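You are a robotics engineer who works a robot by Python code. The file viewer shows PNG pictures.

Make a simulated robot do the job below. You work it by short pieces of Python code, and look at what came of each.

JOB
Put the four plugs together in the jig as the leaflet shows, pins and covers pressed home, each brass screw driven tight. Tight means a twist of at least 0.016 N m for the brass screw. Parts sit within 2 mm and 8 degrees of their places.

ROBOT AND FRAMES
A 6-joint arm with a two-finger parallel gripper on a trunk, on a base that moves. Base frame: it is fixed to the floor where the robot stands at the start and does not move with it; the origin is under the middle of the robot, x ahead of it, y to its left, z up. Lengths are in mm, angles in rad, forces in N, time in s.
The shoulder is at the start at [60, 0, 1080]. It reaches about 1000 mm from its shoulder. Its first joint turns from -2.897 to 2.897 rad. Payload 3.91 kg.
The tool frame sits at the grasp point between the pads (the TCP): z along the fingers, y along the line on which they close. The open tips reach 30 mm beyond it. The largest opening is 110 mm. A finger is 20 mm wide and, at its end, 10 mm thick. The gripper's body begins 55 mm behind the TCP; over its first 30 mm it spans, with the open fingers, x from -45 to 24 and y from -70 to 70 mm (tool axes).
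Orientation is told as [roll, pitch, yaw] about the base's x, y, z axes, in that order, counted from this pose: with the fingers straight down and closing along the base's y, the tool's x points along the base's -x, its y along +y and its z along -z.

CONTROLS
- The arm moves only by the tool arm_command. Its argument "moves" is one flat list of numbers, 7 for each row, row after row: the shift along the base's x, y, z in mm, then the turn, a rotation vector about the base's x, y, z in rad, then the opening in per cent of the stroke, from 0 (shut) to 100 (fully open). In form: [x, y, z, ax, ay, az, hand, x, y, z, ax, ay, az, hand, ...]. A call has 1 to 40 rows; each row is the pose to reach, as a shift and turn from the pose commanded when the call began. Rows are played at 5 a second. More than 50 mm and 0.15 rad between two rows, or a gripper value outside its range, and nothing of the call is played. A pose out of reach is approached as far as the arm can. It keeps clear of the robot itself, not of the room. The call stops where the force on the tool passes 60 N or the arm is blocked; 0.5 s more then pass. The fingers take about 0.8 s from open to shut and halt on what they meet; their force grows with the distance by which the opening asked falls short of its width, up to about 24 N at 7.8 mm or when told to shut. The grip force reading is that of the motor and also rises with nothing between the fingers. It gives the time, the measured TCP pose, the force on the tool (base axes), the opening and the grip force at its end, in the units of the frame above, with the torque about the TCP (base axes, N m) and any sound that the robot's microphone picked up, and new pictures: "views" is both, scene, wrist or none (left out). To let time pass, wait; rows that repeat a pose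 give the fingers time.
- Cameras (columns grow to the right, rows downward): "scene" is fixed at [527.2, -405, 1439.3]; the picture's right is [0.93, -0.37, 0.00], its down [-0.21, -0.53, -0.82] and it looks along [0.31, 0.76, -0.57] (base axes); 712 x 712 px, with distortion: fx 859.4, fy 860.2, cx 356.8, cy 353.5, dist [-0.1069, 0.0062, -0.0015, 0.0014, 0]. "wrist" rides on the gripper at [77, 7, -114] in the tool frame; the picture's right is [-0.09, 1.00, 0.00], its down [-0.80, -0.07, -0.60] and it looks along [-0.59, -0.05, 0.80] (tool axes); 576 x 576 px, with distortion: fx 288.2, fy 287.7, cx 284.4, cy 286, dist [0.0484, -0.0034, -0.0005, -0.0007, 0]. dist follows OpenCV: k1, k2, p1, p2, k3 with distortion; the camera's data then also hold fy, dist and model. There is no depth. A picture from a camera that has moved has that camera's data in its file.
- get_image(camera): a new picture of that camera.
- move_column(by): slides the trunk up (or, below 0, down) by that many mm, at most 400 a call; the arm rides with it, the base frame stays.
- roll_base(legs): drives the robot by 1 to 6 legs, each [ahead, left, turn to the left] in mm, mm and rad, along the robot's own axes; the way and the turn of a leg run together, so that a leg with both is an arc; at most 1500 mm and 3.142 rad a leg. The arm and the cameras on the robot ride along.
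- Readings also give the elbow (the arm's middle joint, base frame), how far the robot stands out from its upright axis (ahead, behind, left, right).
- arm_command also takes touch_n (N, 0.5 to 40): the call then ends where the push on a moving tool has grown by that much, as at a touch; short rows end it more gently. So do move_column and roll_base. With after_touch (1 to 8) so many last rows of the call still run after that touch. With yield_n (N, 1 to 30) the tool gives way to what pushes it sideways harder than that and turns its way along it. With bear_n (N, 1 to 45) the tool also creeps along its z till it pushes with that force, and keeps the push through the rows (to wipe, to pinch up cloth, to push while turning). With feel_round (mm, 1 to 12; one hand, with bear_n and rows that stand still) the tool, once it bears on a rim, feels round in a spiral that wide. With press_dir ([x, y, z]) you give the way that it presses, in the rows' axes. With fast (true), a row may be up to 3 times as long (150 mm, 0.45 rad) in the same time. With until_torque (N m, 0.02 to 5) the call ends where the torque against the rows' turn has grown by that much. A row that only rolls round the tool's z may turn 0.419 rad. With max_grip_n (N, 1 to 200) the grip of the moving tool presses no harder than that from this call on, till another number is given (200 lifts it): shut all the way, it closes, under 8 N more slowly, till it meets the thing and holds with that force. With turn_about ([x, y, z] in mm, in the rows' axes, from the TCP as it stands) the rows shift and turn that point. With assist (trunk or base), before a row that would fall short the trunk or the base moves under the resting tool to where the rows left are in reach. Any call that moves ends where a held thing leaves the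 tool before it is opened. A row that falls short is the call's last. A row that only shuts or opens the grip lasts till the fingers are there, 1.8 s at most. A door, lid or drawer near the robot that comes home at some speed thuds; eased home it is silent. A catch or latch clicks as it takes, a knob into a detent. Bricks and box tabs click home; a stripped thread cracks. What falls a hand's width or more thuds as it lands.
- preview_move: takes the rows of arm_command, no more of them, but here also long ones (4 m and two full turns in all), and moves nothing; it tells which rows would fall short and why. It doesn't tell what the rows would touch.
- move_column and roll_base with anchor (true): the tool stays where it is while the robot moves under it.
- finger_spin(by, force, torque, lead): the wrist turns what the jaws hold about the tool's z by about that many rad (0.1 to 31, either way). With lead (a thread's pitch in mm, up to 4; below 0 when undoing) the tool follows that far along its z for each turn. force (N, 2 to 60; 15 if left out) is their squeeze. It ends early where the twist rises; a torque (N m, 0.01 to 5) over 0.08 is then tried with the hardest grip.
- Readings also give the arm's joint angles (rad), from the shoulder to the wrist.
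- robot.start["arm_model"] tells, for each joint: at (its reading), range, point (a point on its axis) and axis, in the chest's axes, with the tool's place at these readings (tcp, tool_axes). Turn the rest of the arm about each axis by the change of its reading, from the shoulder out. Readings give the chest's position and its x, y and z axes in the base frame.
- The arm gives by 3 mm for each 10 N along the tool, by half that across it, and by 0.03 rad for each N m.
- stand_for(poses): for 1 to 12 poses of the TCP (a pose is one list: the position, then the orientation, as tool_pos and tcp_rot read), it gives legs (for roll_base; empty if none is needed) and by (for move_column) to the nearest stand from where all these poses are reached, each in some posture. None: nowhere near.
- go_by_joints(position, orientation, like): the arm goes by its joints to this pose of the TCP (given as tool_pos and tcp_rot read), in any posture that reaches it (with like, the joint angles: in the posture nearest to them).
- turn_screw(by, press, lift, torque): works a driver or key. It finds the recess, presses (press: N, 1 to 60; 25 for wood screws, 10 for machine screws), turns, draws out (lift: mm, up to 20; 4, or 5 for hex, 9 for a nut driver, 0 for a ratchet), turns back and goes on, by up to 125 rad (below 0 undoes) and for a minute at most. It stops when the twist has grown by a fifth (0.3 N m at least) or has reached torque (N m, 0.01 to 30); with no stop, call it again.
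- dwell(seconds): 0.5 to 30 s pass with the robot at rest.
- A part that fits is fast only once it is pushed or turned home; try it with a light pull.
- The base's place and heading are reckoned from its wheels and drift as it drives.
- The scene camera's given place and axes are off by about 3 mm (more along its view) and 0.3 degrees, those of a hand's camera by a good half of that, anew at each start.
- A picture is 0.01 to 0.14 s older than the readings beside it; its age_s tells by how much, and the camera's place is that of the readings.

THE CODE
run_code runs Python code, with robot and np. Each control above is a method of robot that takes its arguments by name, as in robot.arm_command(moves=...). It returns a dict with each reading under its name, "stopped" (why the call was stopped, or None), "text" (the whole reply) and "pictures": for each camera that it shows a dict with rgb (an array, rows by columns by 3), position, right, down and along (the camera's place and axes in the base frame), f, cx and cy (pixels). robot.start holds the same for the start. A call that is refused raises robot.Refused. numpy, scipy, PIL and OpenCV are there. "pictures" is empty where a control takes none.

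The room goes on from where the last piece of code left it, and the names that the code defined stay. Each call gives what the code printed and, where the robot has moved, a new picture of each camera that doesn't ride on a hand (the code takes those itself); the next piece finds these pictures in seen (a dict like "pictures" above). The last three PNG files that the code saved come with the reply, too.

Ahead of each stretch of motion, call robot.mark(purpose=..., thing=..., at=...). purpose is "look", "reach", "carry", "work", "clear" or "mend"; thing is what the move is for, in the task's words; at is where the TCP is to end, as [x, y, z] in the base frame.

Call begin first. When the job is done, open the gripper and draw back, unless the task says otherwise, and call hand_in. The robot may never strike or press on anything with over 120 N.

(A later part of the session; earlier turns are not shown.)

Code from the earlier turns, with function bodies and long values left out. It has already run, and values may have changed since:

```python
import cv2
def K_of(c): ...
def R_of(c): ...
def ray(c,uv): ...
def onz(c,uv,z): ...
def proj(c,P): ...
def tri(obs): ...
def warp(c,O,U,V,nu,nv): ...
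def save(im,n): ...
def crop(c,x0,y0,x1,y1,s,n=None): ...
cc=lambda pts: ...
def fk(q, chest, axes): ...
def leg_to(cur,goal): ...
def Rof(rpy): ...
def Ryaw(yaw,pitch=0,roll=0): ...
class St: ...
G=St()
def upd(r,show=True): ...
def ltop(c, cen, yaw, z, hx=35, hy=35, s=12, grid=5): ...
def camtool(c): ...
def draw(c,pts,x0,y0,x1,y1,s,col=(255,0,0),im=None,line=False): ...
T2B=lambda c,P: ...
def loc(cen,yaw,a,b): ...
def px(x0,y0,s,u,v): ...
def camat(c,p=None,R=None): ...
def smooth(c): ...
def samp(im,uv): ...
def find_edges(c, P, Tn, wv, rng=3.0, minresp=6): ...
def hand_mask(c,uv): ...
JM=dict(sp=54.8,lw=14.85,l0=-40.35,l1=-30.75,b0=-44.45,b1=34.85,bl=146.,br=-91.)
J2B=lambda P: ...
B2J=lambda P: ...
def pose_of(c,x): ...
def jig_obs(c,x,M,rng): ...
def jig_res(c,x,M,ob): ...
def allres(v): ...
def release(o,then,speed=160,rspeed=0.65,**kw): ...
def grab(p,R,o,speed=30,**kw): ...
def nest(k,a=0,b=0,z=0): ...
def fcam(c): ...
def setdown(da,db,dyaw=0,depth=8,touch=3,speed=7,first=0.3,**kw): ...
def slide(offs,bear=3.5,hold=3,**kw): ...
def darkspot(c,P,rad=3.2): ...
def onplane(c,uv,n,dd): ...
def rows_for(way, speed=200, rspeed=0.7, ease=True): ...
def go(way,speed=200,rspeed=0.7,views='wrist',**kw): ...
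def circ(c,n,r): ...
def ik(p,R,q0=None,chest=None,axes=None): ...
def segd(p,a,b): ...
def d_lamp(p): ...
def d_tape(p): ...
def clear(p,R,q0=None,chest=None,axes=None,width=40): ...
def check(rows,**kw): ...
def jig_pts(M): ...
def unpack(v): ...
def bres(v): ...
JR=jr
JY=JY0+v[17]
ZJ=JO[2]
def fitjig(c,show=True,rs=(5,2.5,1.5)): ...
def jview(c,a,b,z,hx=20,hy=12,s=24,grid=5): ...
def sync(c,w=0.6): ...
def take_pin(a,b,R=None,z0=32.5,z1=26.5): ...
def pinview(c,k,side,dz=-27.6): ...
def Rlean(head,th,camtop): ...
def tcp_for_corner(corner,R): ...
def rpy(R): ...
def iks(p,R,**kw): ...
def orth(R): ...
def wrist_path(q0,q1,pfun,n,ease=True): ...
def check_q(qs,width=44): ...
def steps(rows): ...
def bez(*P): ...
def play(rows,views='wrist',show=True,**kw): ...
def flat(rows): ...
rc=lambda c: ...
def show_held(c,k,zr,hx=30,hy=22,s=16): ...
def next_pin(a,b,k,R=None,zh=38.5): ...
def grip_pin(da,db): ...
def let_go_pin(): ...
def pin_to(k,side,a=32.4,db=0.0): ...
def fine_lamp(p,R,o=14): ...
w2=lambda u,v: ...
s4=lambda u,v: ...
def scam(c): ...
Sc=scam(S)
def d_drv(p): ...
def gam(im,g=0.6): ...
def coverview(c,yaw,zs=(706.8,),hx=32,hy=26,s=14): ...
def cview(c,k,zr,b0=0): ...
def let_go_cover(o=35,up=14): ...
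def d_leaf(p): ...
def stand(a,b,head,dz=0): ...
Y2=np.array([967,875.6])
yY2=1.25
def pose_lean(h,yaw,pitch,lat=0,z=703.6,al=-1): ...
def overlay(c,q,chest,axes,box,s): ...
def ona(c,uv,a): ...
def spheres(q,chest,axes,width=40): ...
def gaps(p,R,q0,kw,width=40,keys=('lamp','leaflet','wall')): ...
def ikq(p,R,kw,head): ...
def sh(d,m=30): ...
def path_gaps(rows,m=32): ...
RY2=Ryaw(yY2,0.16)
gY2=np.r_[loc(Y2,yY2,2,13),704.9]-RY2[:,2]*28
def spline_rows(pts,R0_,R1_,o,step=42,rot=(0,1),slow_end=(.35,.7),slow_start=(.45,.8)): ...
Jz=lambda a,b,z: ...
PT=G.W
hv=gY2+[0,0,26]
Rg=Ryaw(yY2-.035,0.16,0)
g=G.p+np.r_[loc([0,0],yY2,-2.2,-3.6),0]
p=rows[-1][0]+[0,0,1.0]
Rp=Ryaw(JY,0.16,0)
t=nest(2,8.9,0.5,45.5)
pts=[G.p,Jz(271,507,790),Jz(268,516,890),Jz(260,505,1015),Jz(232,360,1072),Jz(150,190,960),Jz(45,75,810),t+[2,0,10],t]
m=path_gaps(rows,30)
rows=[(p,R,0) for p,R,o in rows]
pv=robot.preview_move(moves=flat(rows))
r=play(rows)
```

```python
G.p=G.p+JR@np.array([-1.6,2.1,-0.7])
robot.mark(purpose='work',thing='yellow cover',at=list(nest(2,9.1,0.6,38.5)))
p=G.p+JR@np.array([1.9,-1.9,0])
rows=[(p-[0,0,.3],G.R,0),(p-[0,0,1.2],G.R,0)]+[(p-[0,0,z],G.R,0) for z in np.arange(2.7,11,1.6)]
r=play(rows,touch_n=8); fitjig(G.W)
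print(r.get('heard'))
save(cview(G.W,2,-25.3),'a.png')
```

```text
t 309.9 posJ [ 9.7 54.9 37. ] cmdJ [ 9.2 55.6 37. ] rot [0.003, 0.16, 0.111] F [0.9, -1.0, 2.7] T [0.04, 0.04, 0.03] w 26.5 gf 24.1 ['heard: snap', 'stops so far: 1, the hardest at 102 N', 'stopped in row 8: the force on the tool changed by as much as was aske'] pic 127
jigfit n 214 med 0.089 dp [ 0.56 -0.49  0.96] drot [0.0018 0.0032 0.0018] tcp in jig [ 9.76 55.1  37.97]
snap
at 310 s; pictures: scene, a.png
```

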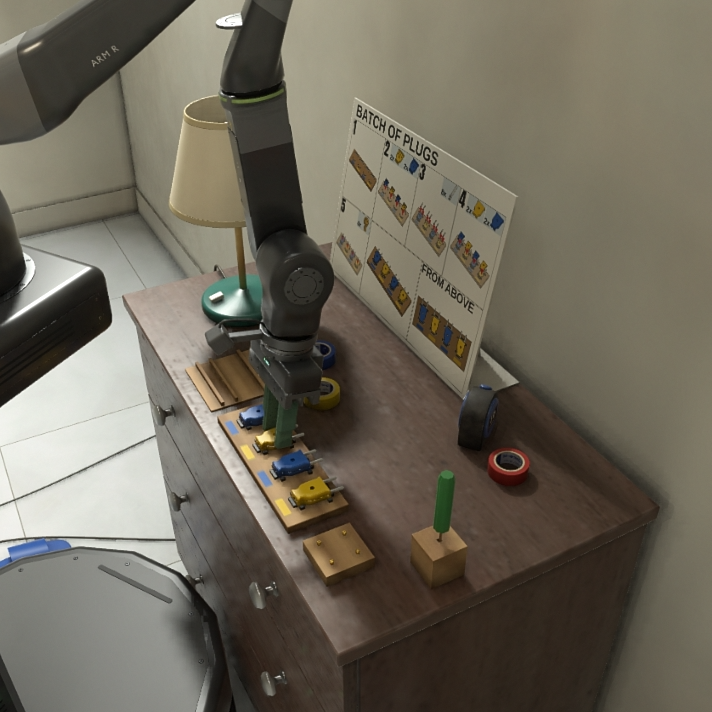

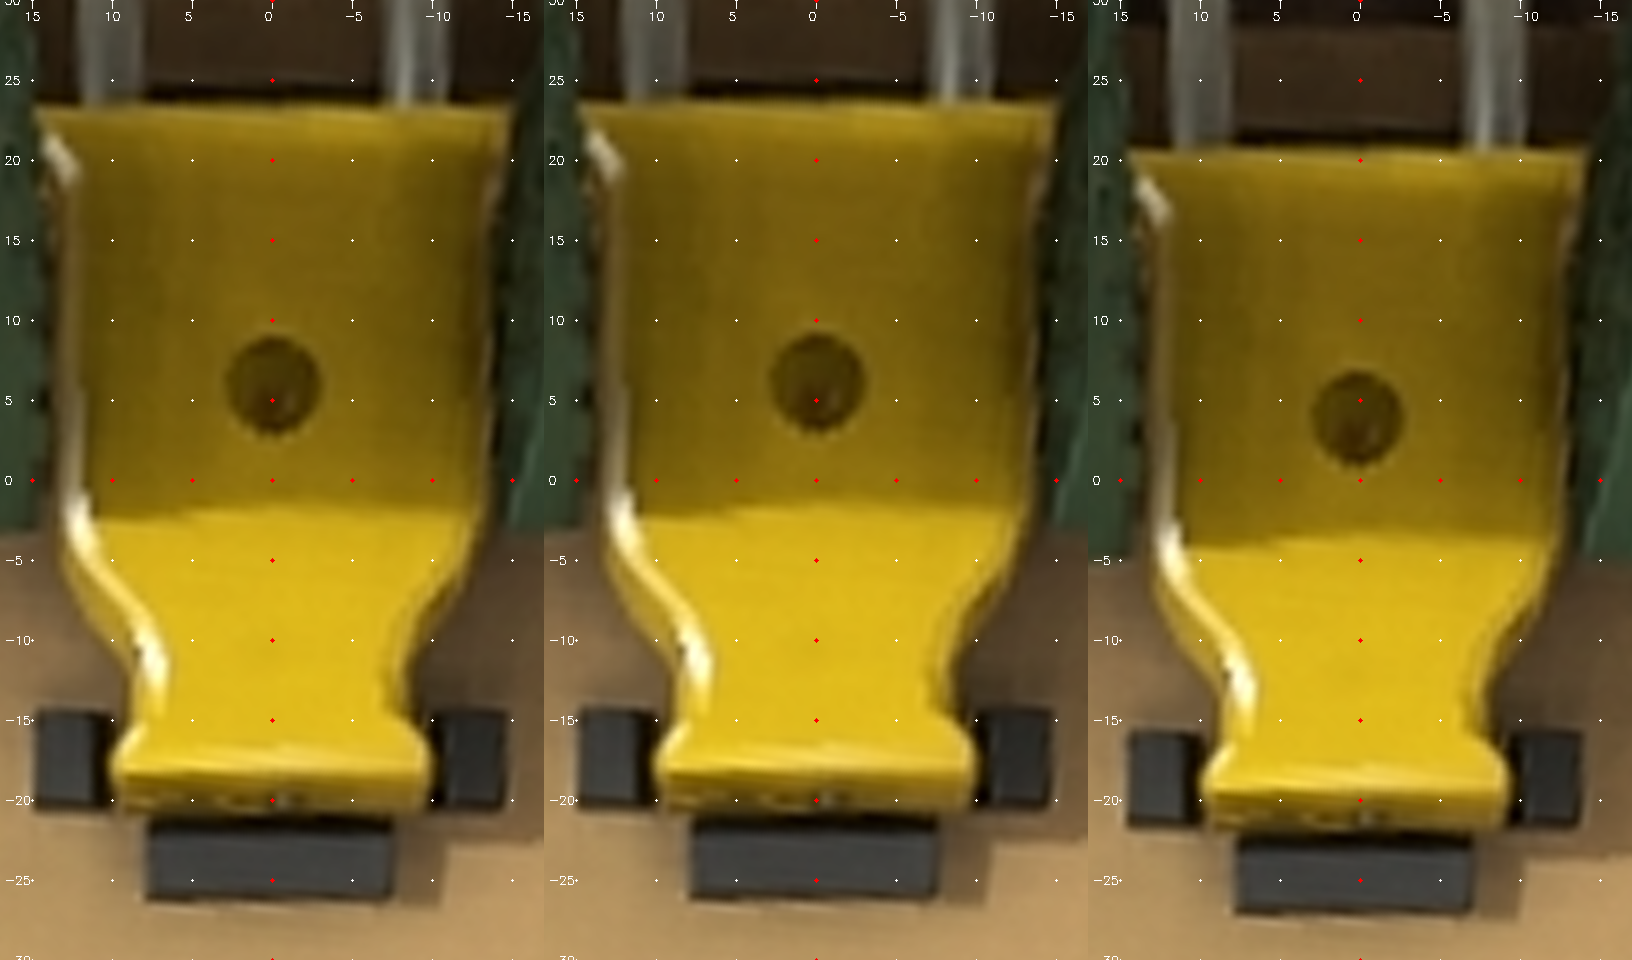

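```python
SCR=[np.array(v,float) for v in([-25.9,-130.6],[5.9,-130.5],[-25.9,-162.1],[6.1,-162.0])]
def patch(cam,P,h=14,s=14):
    uv=proj(cam,P); u,v=int(round(uv[0])),int(round(uv[1]))
    if not(h<=u<cam['rgb'].shape[1]-h and h<=v<cam['rgb'].shape[0]-h): return np.zeros((2*h*s,2*h*s,3),np.uint8)
    return cv2.resize(cam['rgb'][v-h:v+h,u-h:u+h],None,fx=s,fy=s,interpolation=cv2.INTER_LANCZOS4)
rows_=[]
for i in(102,114,104):
    cam=fcam(G.pics[i]) if 'fp' in G.pics[i] else rc(G.pics[i])
    rows_.append(np.hstack([patch(cam,J2B([*s,6.5])) for s in SCR]))
save(np.vstack(rows_),'a.png')
# the leaflet's picture of the screw
crop(PT,110,0,190,80,10,'b.png');
```

```text
at 310 s; pictures: a.png, b.png
```

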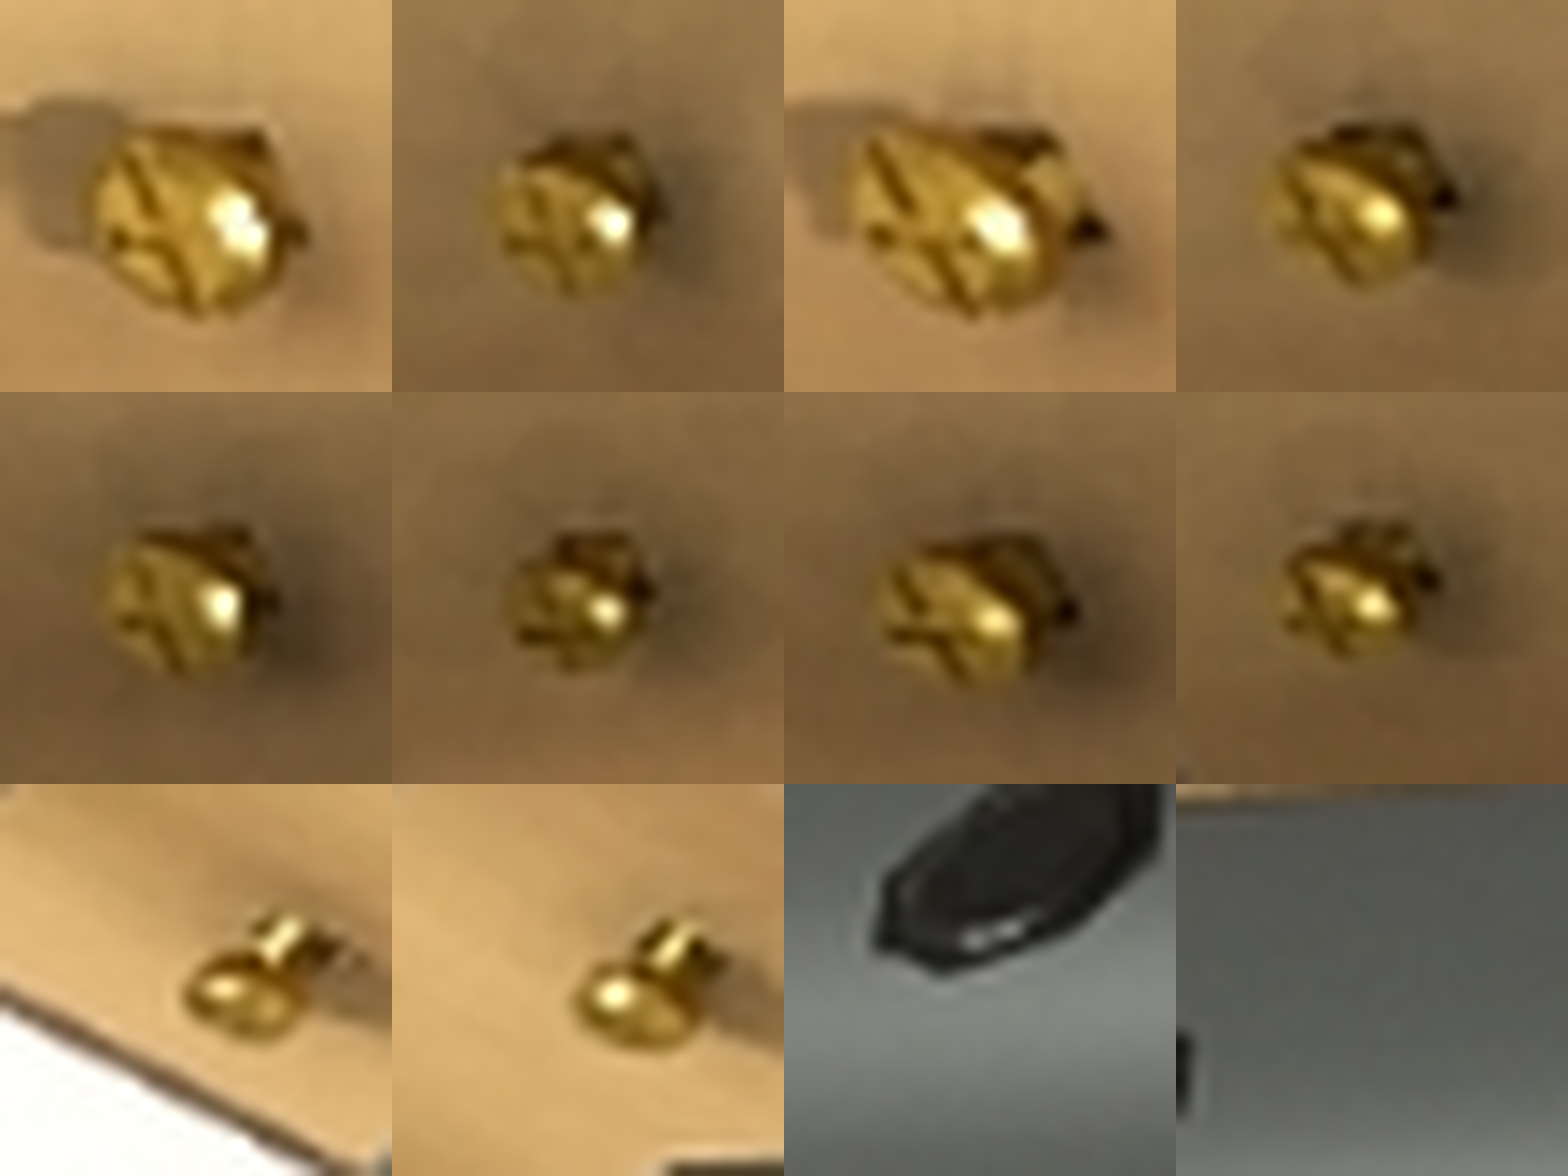

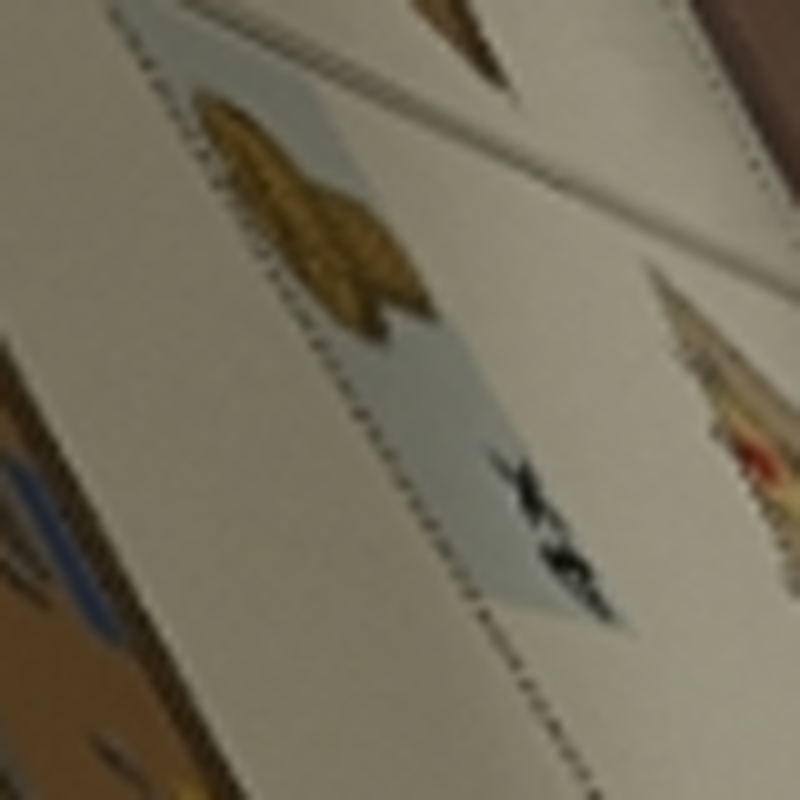

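```python
print('plate corner',[ (onz(Sc,(106,272),z)[:2]-[366.7,528.5]).round(0) for z in(900,925,945)])
let_go_cover(); save(jview(G.W,5,55,13.2,hx=45,hy=85,s=9),'b.png')
RJ=Ryaw(JY)
robot.mark(purpose='reach',thing='brass screw',at=list(J2B([*SCR[1],35.5])))
hv=J2B([*SCR[1],50])
rows=rows_for([(J2B([8,-60,58]),Ryaw(JY,0.04),14),(hv+[0,8,3],RJ,14),(hv,RJ,14,60)],speed=170); print(check(rows),steps(rows))
r=play(rows); fitjig(G.W); PS0=G.W; print(r['joint angles'])
r=robot.move_column(by=-125,anchor=True); upd(r,True); print(r['joint angles'],r['chest position'])
def snap(fit=True):
    c=robot.get_image(camera='wrist')['pictures']['wrist']; c.update(tp=G.mp.copy(),tR=G.mR.copy(),cp=G.p.copy(),cR=G.R.copy(),width=G.last['width']); G.pics.append(c); G.W=c
    if fit: fitjig(c)
    return c
snap()
save(np.hstack([jview(G.W,*SCR[1],z,hx=12,hy=10,s=30,grid=2) for z in(3.8,7.5)]),'a.png'); crop(G.W,0,0,576,576,2,'w.png');
```

```text
plate corner [array([213.,  70.]), array([211.,  23.]), array([209., -14.])]
t 311.6 posJ [ 9.8 55.4 51.1] cmdJ [ 9.2 55.6 51. ] rot [0.003, 0.16, 0.111] F [-0.8, -0.5, -0.1] T [0.0, 0.0, 0.0] w 34.6 gf 0.1 ['stops so far: 1, the hardest at 102 N'] pic 128
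jigfit n 217 med 0.09 dp [ 0.96 -0.4   0.85] drot [0.0019 0.0026 0.0018] tcp in jig [10.16 55.19 51.86]
{'lamp': (181, 'wrist', 0), 'leaflet': (225, 'wrist', 0), 'driver': (44, 'body', 6), 'tape': (165, 'box', 1), 'wall': (259, 'upper', 0)} (np.float64(33.8), np.float64(0.035))
t 313.9 posJ [   5.7 -129.8   48.9] cmdJ [   5.9 -130.5   50. ] rot [0.005, 0.004, 0.11] F [0.2, -0.3, -0.2] T [-0.01, -0.06, 0.01] w 13.8 gf 0.1 ['stops so far: 1, the hardest at 102 N'] pic 129
jigfit n 103 med 0.075 dp [-0.13  0.5  -0.29] drot [ 0.0032 -0.0051  0.0025] tcp in jig [   5.77 -130.     49.71]
[1.332, 1.22, 0.0, 1.52, 0.002, 0.405, -0.749]
t 316.3 pos [760.5, 228.4, 762.4] rot [0.005, 0.004, 0.11] F [-0.2, 0.0, -0.1] T [-0.02, 0.0, 0.01] w 13.8 gf 0.0 | cmd [760.9 227.2 762.8] stop: None ['stops so far: 1, the hardest at 102 N'] pic 129
[1.332, 0.946, 0.0, 1.597, 0.002, 0.602, -0.749] [366.9, 526.9, 1003.1]
jigfit n 104 med 0.068 dp [0.15 0.93 0.26] drot [ 0.0038 -0.0046  0.0029] tcp in jig [   6.05 -129.57   50.26]
at 316 s; pictures: scene, b.png, a.png, w.png
```

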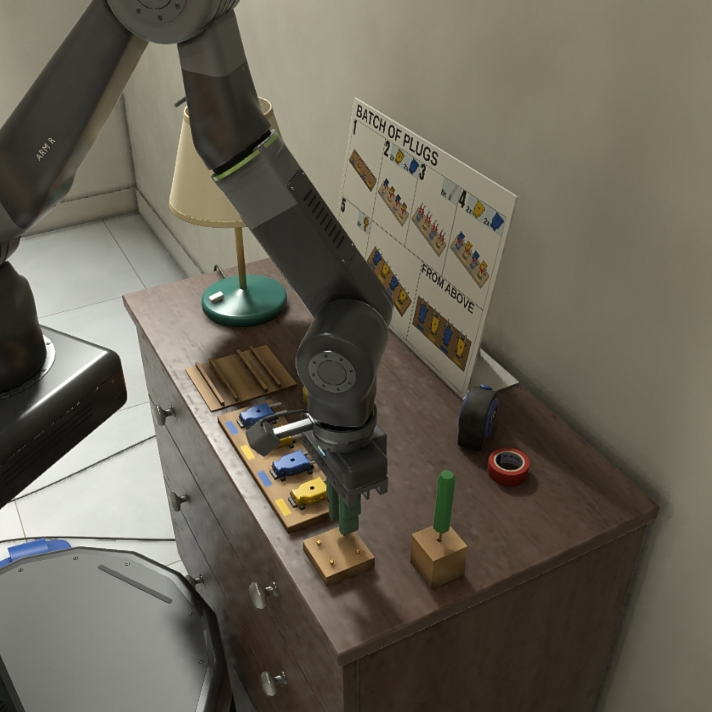

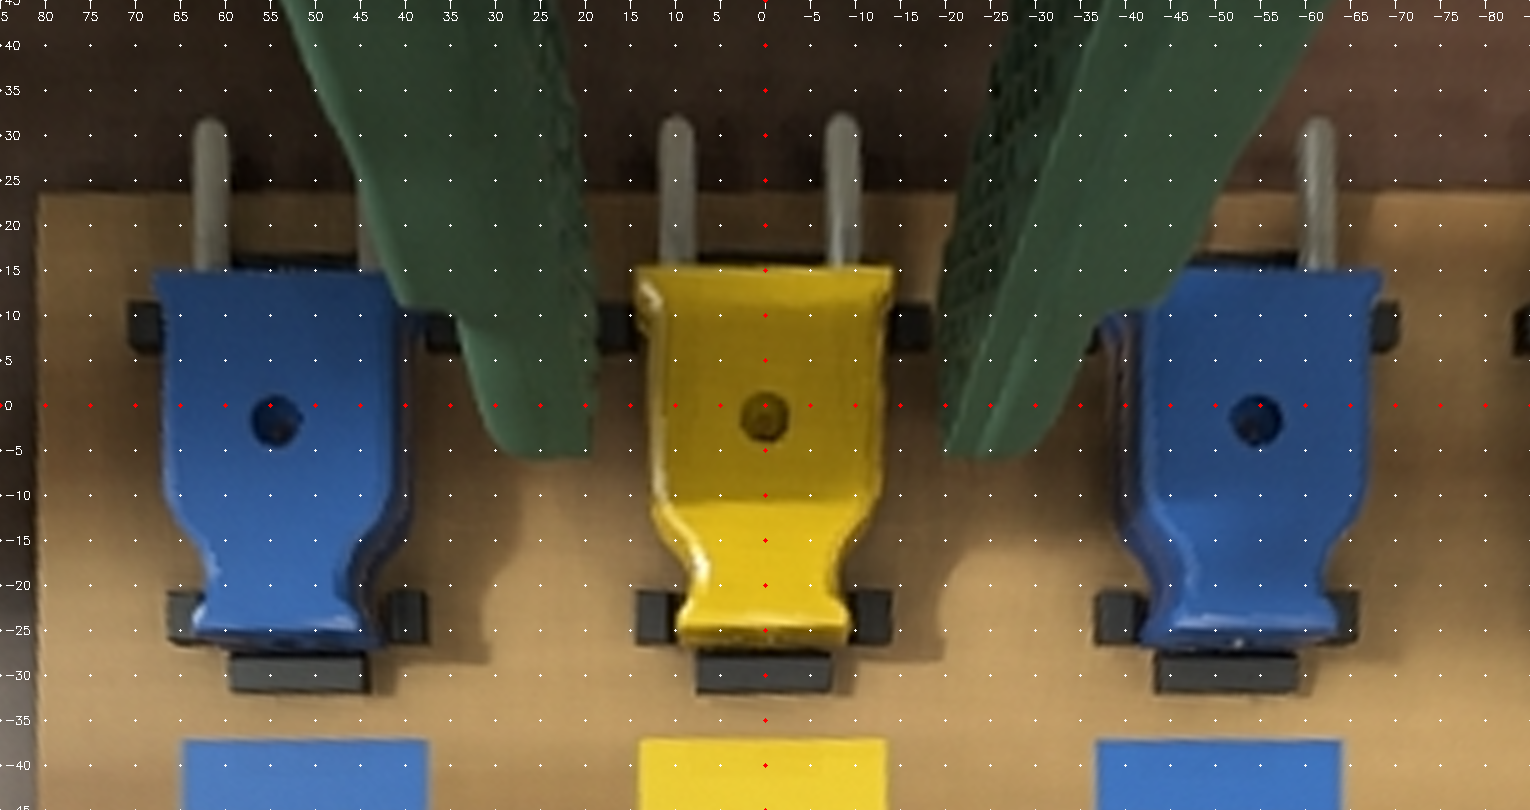

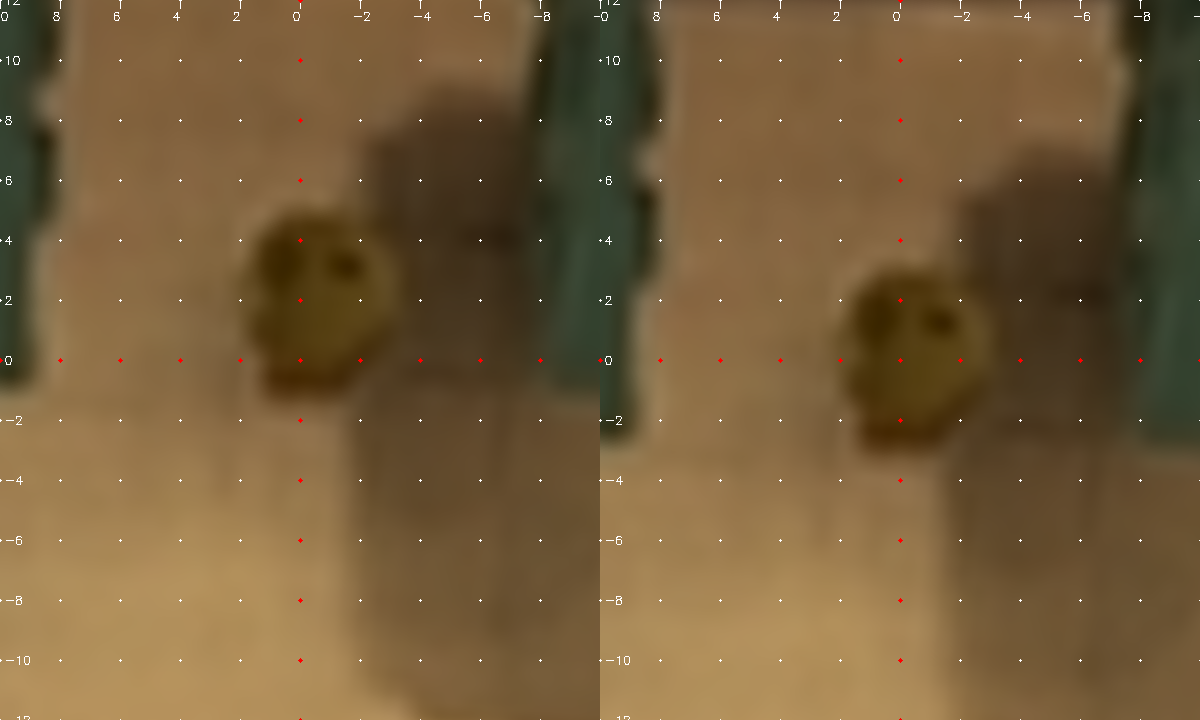

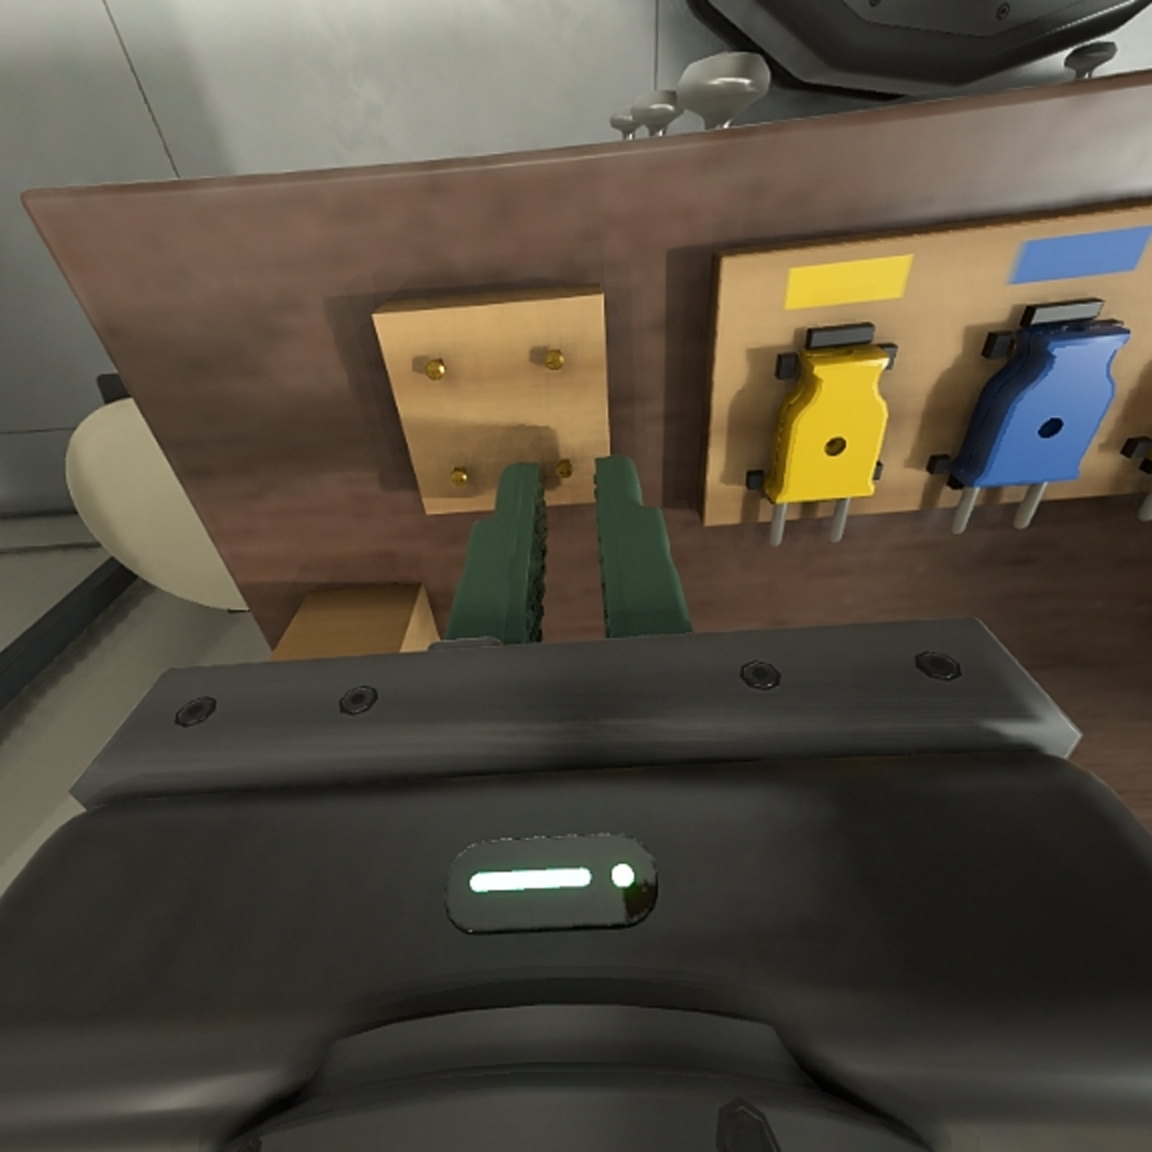

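```python
PS1=G.W
def avg_snap(n=6):
    cs=[robot.get_image(camera='wrist')['pictures']['wrist']['rgb'] for i in range(n)]
    G.W['rgb']=np.mean(cs+[G.W['rgb']],0).round().astype(np.uint8); G.W.pop('sm',None); return G.W
print(PS1.keys())
avg_snap()
ims=[]
for c in(PS1,G.pics[102],G.pics[114]):
    ims.append(np.hstack([jview(c,*s,8.0,hx=6,hy=6,s=32,grid=2) for s in SCR]))
save(np.vstack(ims),'a.png')
for nm,u,v in[('nl',(602,293),(281,197)),('fr',(426,513),(155,478)),('fl',(611,502),(372,463))]:
    P,e=tri([(fcam(PS1),w2(*u)),(fcam(G.pics[102]),w2(*v))]); print(nm,B2J(P).round(2),e)
```

```text
dict_keys(['position', 'right', 'down', 'along', 'f', 'cx', 'cy', 'fy', 'dist', 'model', 'age_s', 'rgb', 'tp', 'tR', 'cp', 'cR', 'width', 'sm', 'x', 'fp', 'fR'])
nl [ -39.61 -117.11    2.38] [array([ 0. , -0.1]), array([0. , 0.2])]
fr [  20.24 -176.83    3.02] [array([0. , 0.1]), array([-0. , -0.1])]
fl [  19.99 -117.21    4.38] [array([ 0. , -0.5]), array([0. , 0.6])]
at 316 s; pictures: a.png
```

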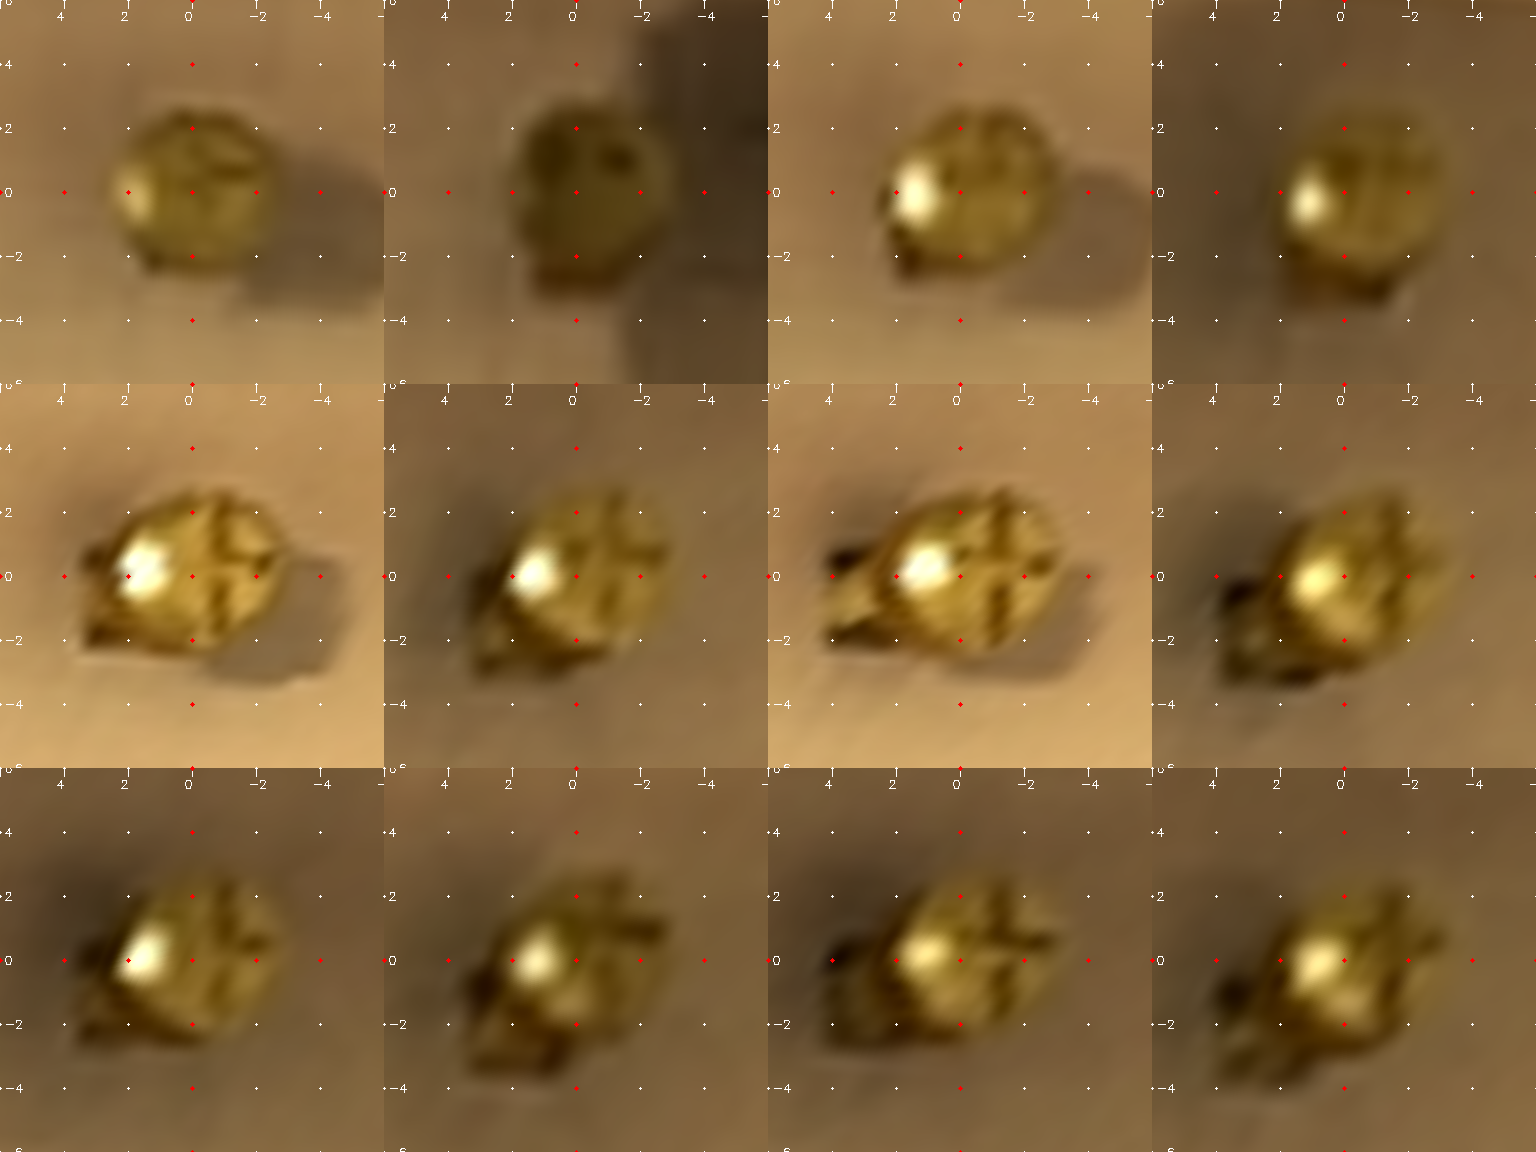

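```python
SCR=[np.array(v,float) for v in([-25.9,-130.8],[6.2,-131.05],[-25.8,-162.6],[6.2,-162.75])]
def grip_screw(i,z=35.7):
    c=G.W; tip=B2J(c['fp']+c['fR'][:,2]*28); d=np.r_[SCR[i]+[0,0.25]-tip[:2],z-B2J(c['fp'])[2]]; print('shift',d.round(2))
    g=G.p+JR@d
    robot.mark(purpose='reach',thing='brass screw',at=list(g))
    rows=rows_for([(g+[0,0,7],G.R,14,40),(g,G.R,14,25)]); rows+=[(g,G.R,0)]
    r=play(rows); fitjig(G.W); assert 2.5<r['width']<5.8; return r
r=grip_screw(1); PSg=G.W; avg_snap(3)
save(np.hstack([jview(G.W,*SCR[1],z,hx=14,hy=10,s=30,grid=2) for z in(3.3,8)]),'a.png')
```

```text
shift [  0.02  -1.34 -14.56]
t 318.0 posJ [   5.3 -130.8   35.8] cmdJ [   5.9 -131.8   35.4] rot [0.0, -0.004, 0.112] F [0.3, -0.1, 0.6] T [-0.01, -0.01, -0.02] w 3.9 gf 24.4 ['stops so far: 1, the hardest at 102 N'] pic 131
jigfit n 90 med 0.064 dp [-0.21  1.01  0.12] drot [-0.0008 -0.0107  0.0025] tcp in jig [   5.71 -130.83   35.56]
at 318 s; pictures: scene, a.png
```

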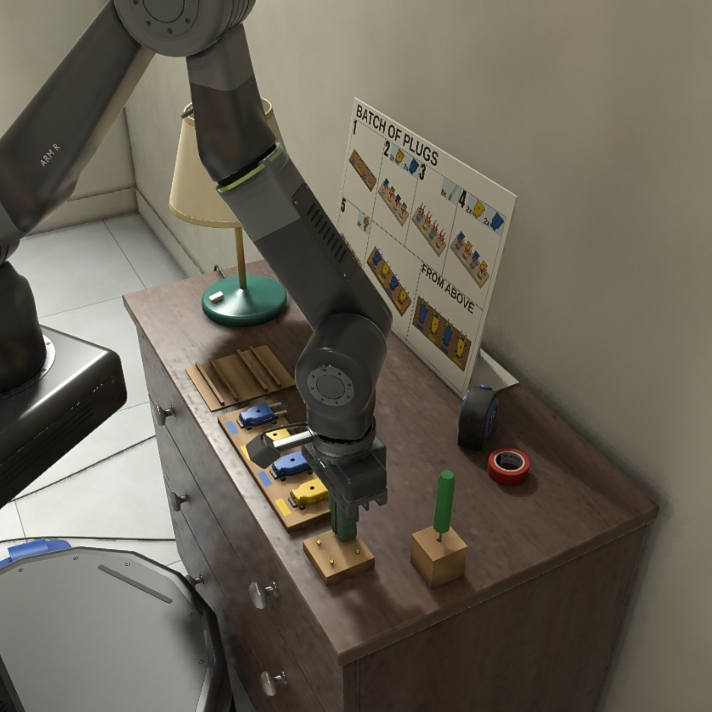

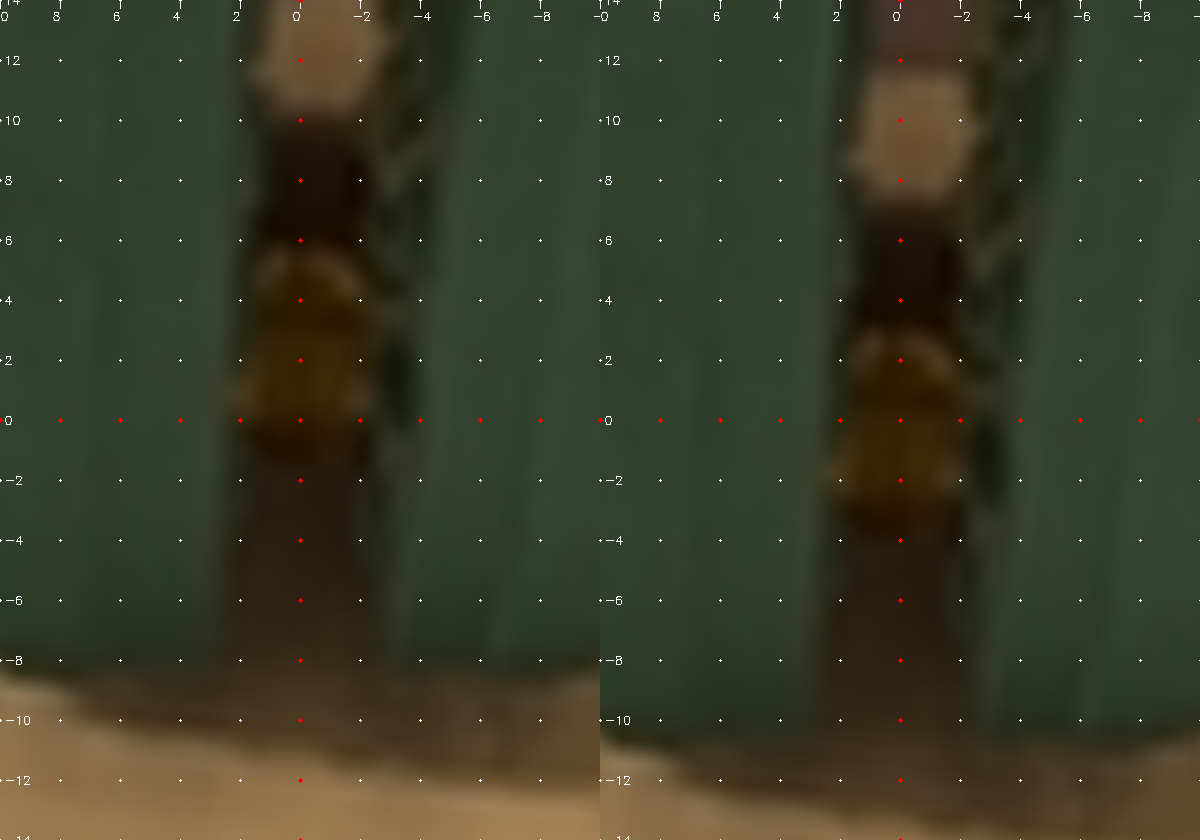

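```python
HOLE=[np.array(v,float) for v in([3.3,-0.4],[3.3,0.45],[3.7,0.15],[3.3,-0.4])]
def screw_in_tool(c,i): return c['fR'].T@(J2B([*SCR[i],8.0])-c['fp'])
ST=screw_in_tool(PSg,1); print(ST)
def screw_to(k,zh=54):
    off=(G.W['fp']-G.W['cp'])*[1,1,0]
    t=nest(k,*HOLE[k],zh)-(RJ@ST)*[1,1,0]-off*.7
    robot.mark(purpose='carry',thing='brass screw',at=list(t-[0,0,10]))
    d=t-G.p;d[2]=0;d/=np.linalg.norm(d)
    r=go([(G.p+[0,0,6],RJ,0,30),(G.p+[0,0,17],RJ,0,70),(np.r_[(G.p+d*25)[:2],ZJ+60],RJ,0),(t-d*8+[0,0,5],RJ,0),(t,RJ,0,45)],speed=170)
    fitjig(G.W); avg_snap(4); print(r['joint angles']); return r
def sview(c,k,s=30):
    y=(k-1)*JM['sp']; H=B2J(c['fp']+c['fR']@ST); print('head',(H-[0,y,0]).round(2))
    return np.hstack([gam(jview(c,3,y,z,hx=14,hy=8,s=s,grid=2),.6) for z in(13.2,H[2]-9,H[2])])
r=screw_to(3); save(sview(G.W,3),'a.png'); crop(G.W,235,170,335,290,8,'b.png');
```

```text
[-0.19486394 -0.19694188 27.5676622 ]
t 320.6 posJ [  3.4 110.2  55. ] cmdJ [  3.3 108.9  54. ] rot [0.003, -0.002, 0.111] F [0.6, 0.1, 1.6] T [-0.02, 0.03, 0.02] w 3.9 gf 23.7 ['stops so far: 1, the hardest at 102 N'] pic 132
jigfit n 166 med 0.081 dp [-0.49  1.88 -0.15] drot [ 0.0012 -0.0024  0.003 ] tcp in jig [  2.77 110.76  53.85]
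[0.803, 0.819, 0.0, 2.056, 0.009, 0.265, -0.225]
head [ 3.03  0.81 26.29]
at 321 s; pictures: scene, a.png, b.png
```

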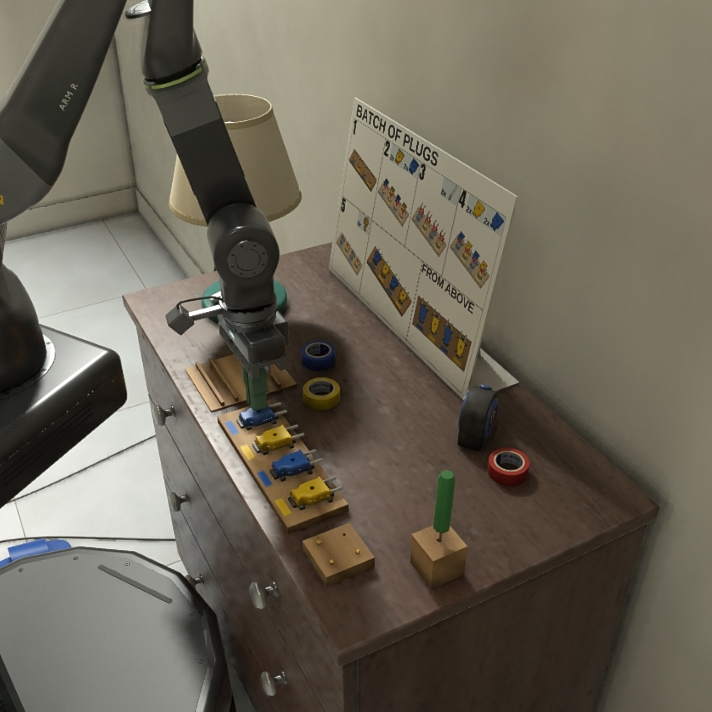

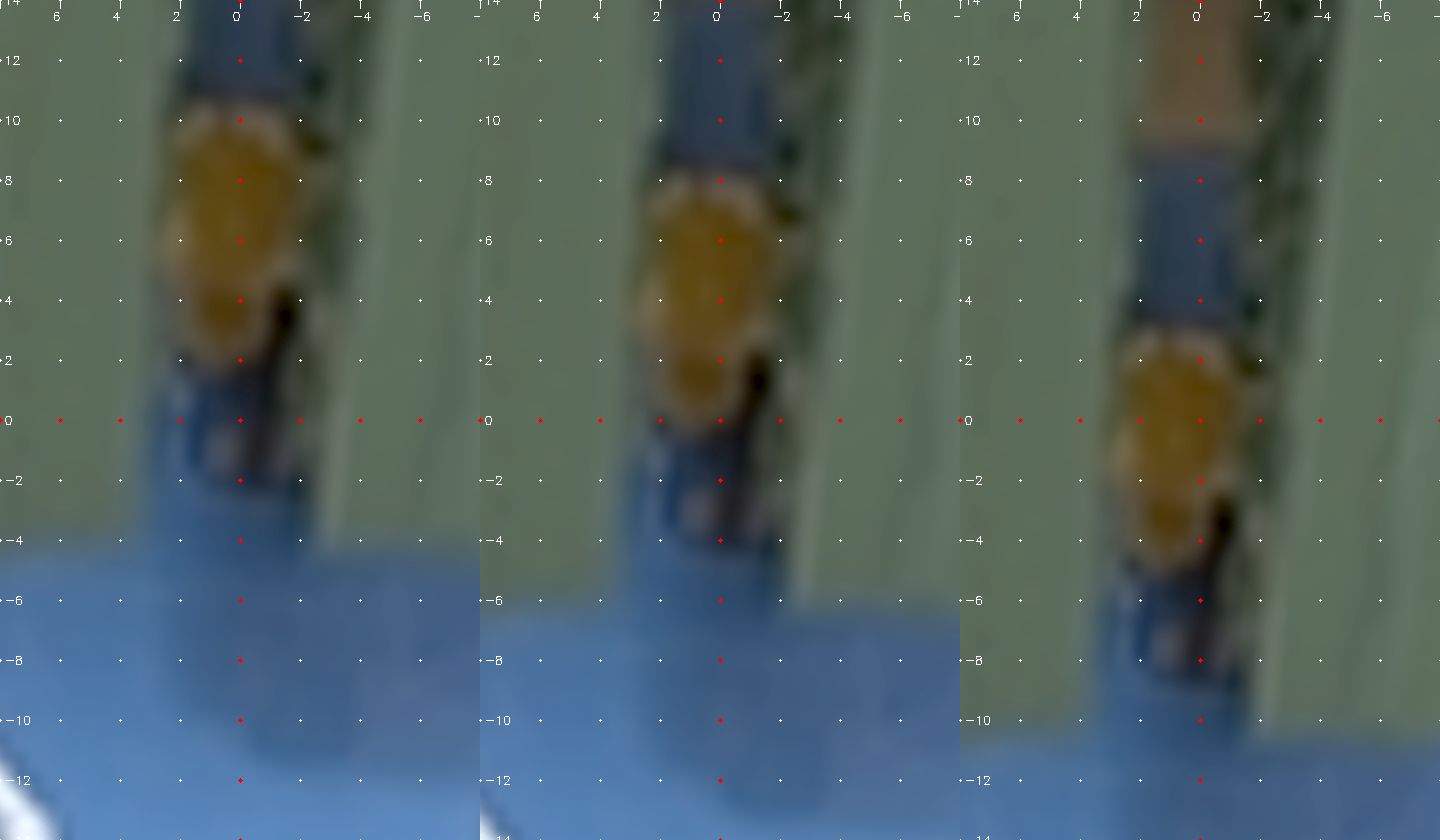

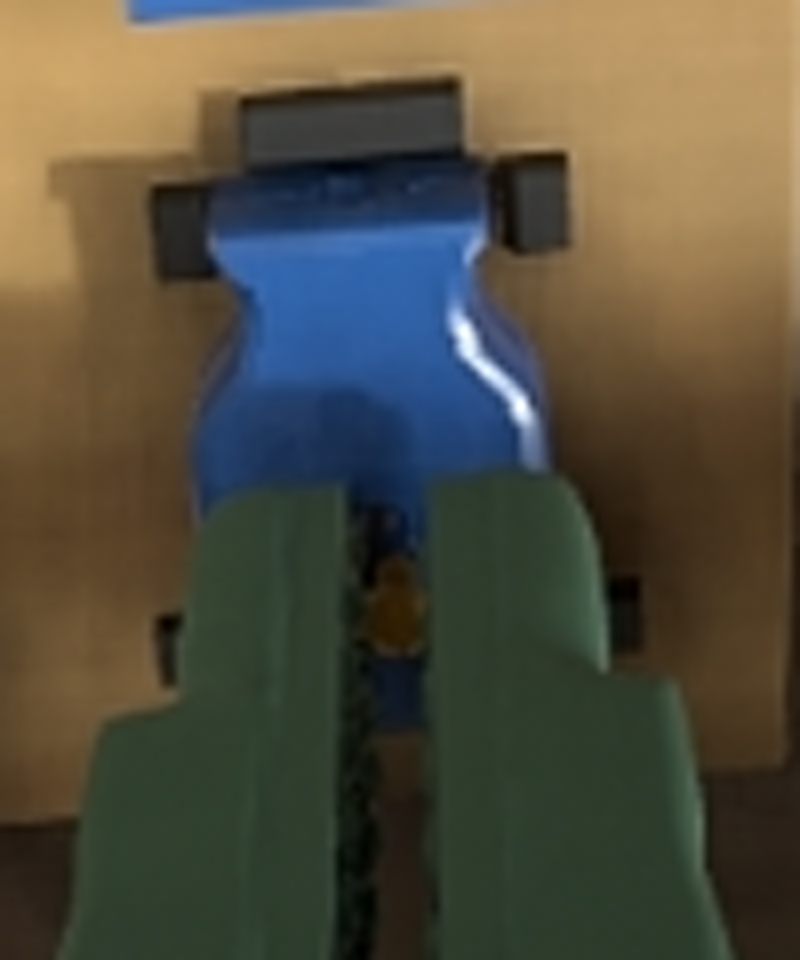

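```python
def screw_down(da,db,touch=2):
    z=B2J(G.W['fp'])[2]; p=G.p+JR@np.array([da,db,0]); D=z-43.2
    robot.mark(purpose='carry',thing='brass screw',at=list(p-[0,0,D]))
    zs=[1.0,3.0,5.0]+list(np.arange(6.6,D+2.5,1.2))
    r=play([(p-[0,0,s],G.R,0) for s in zs],touch_n=touch); fitjig(G.W); avg_snap(3); return r
r=screw_down(0.3,-1.25); print(r.get('heard')); save(sview(G.W,3),'a.png')
```

```text
t 322.5 posJ [  2.5 109.4  44.5] cmdJ [  3.6 107.6  44.5] rot [0.0, -0.005, 0.111] F [0.9, 0.1, 1.6] T [0.02, -0.01, 0.01] w 3.9 gf 24.2 ['stops so far: 1, the hardest at 102 N', 'stopped in row 7: the force on the tool changed by as much as was aske'] pic 133
jigfit n 162 med 0.084 dp [-0.01  1.02  0.79] drot [-0.0025 -0.0032  0.0022] tcp in jig [  3.55 108.64  45.3 ]
None
head [ 3.83 -1.41 17.73]
at 323 s; pictures: scene, a.png
```

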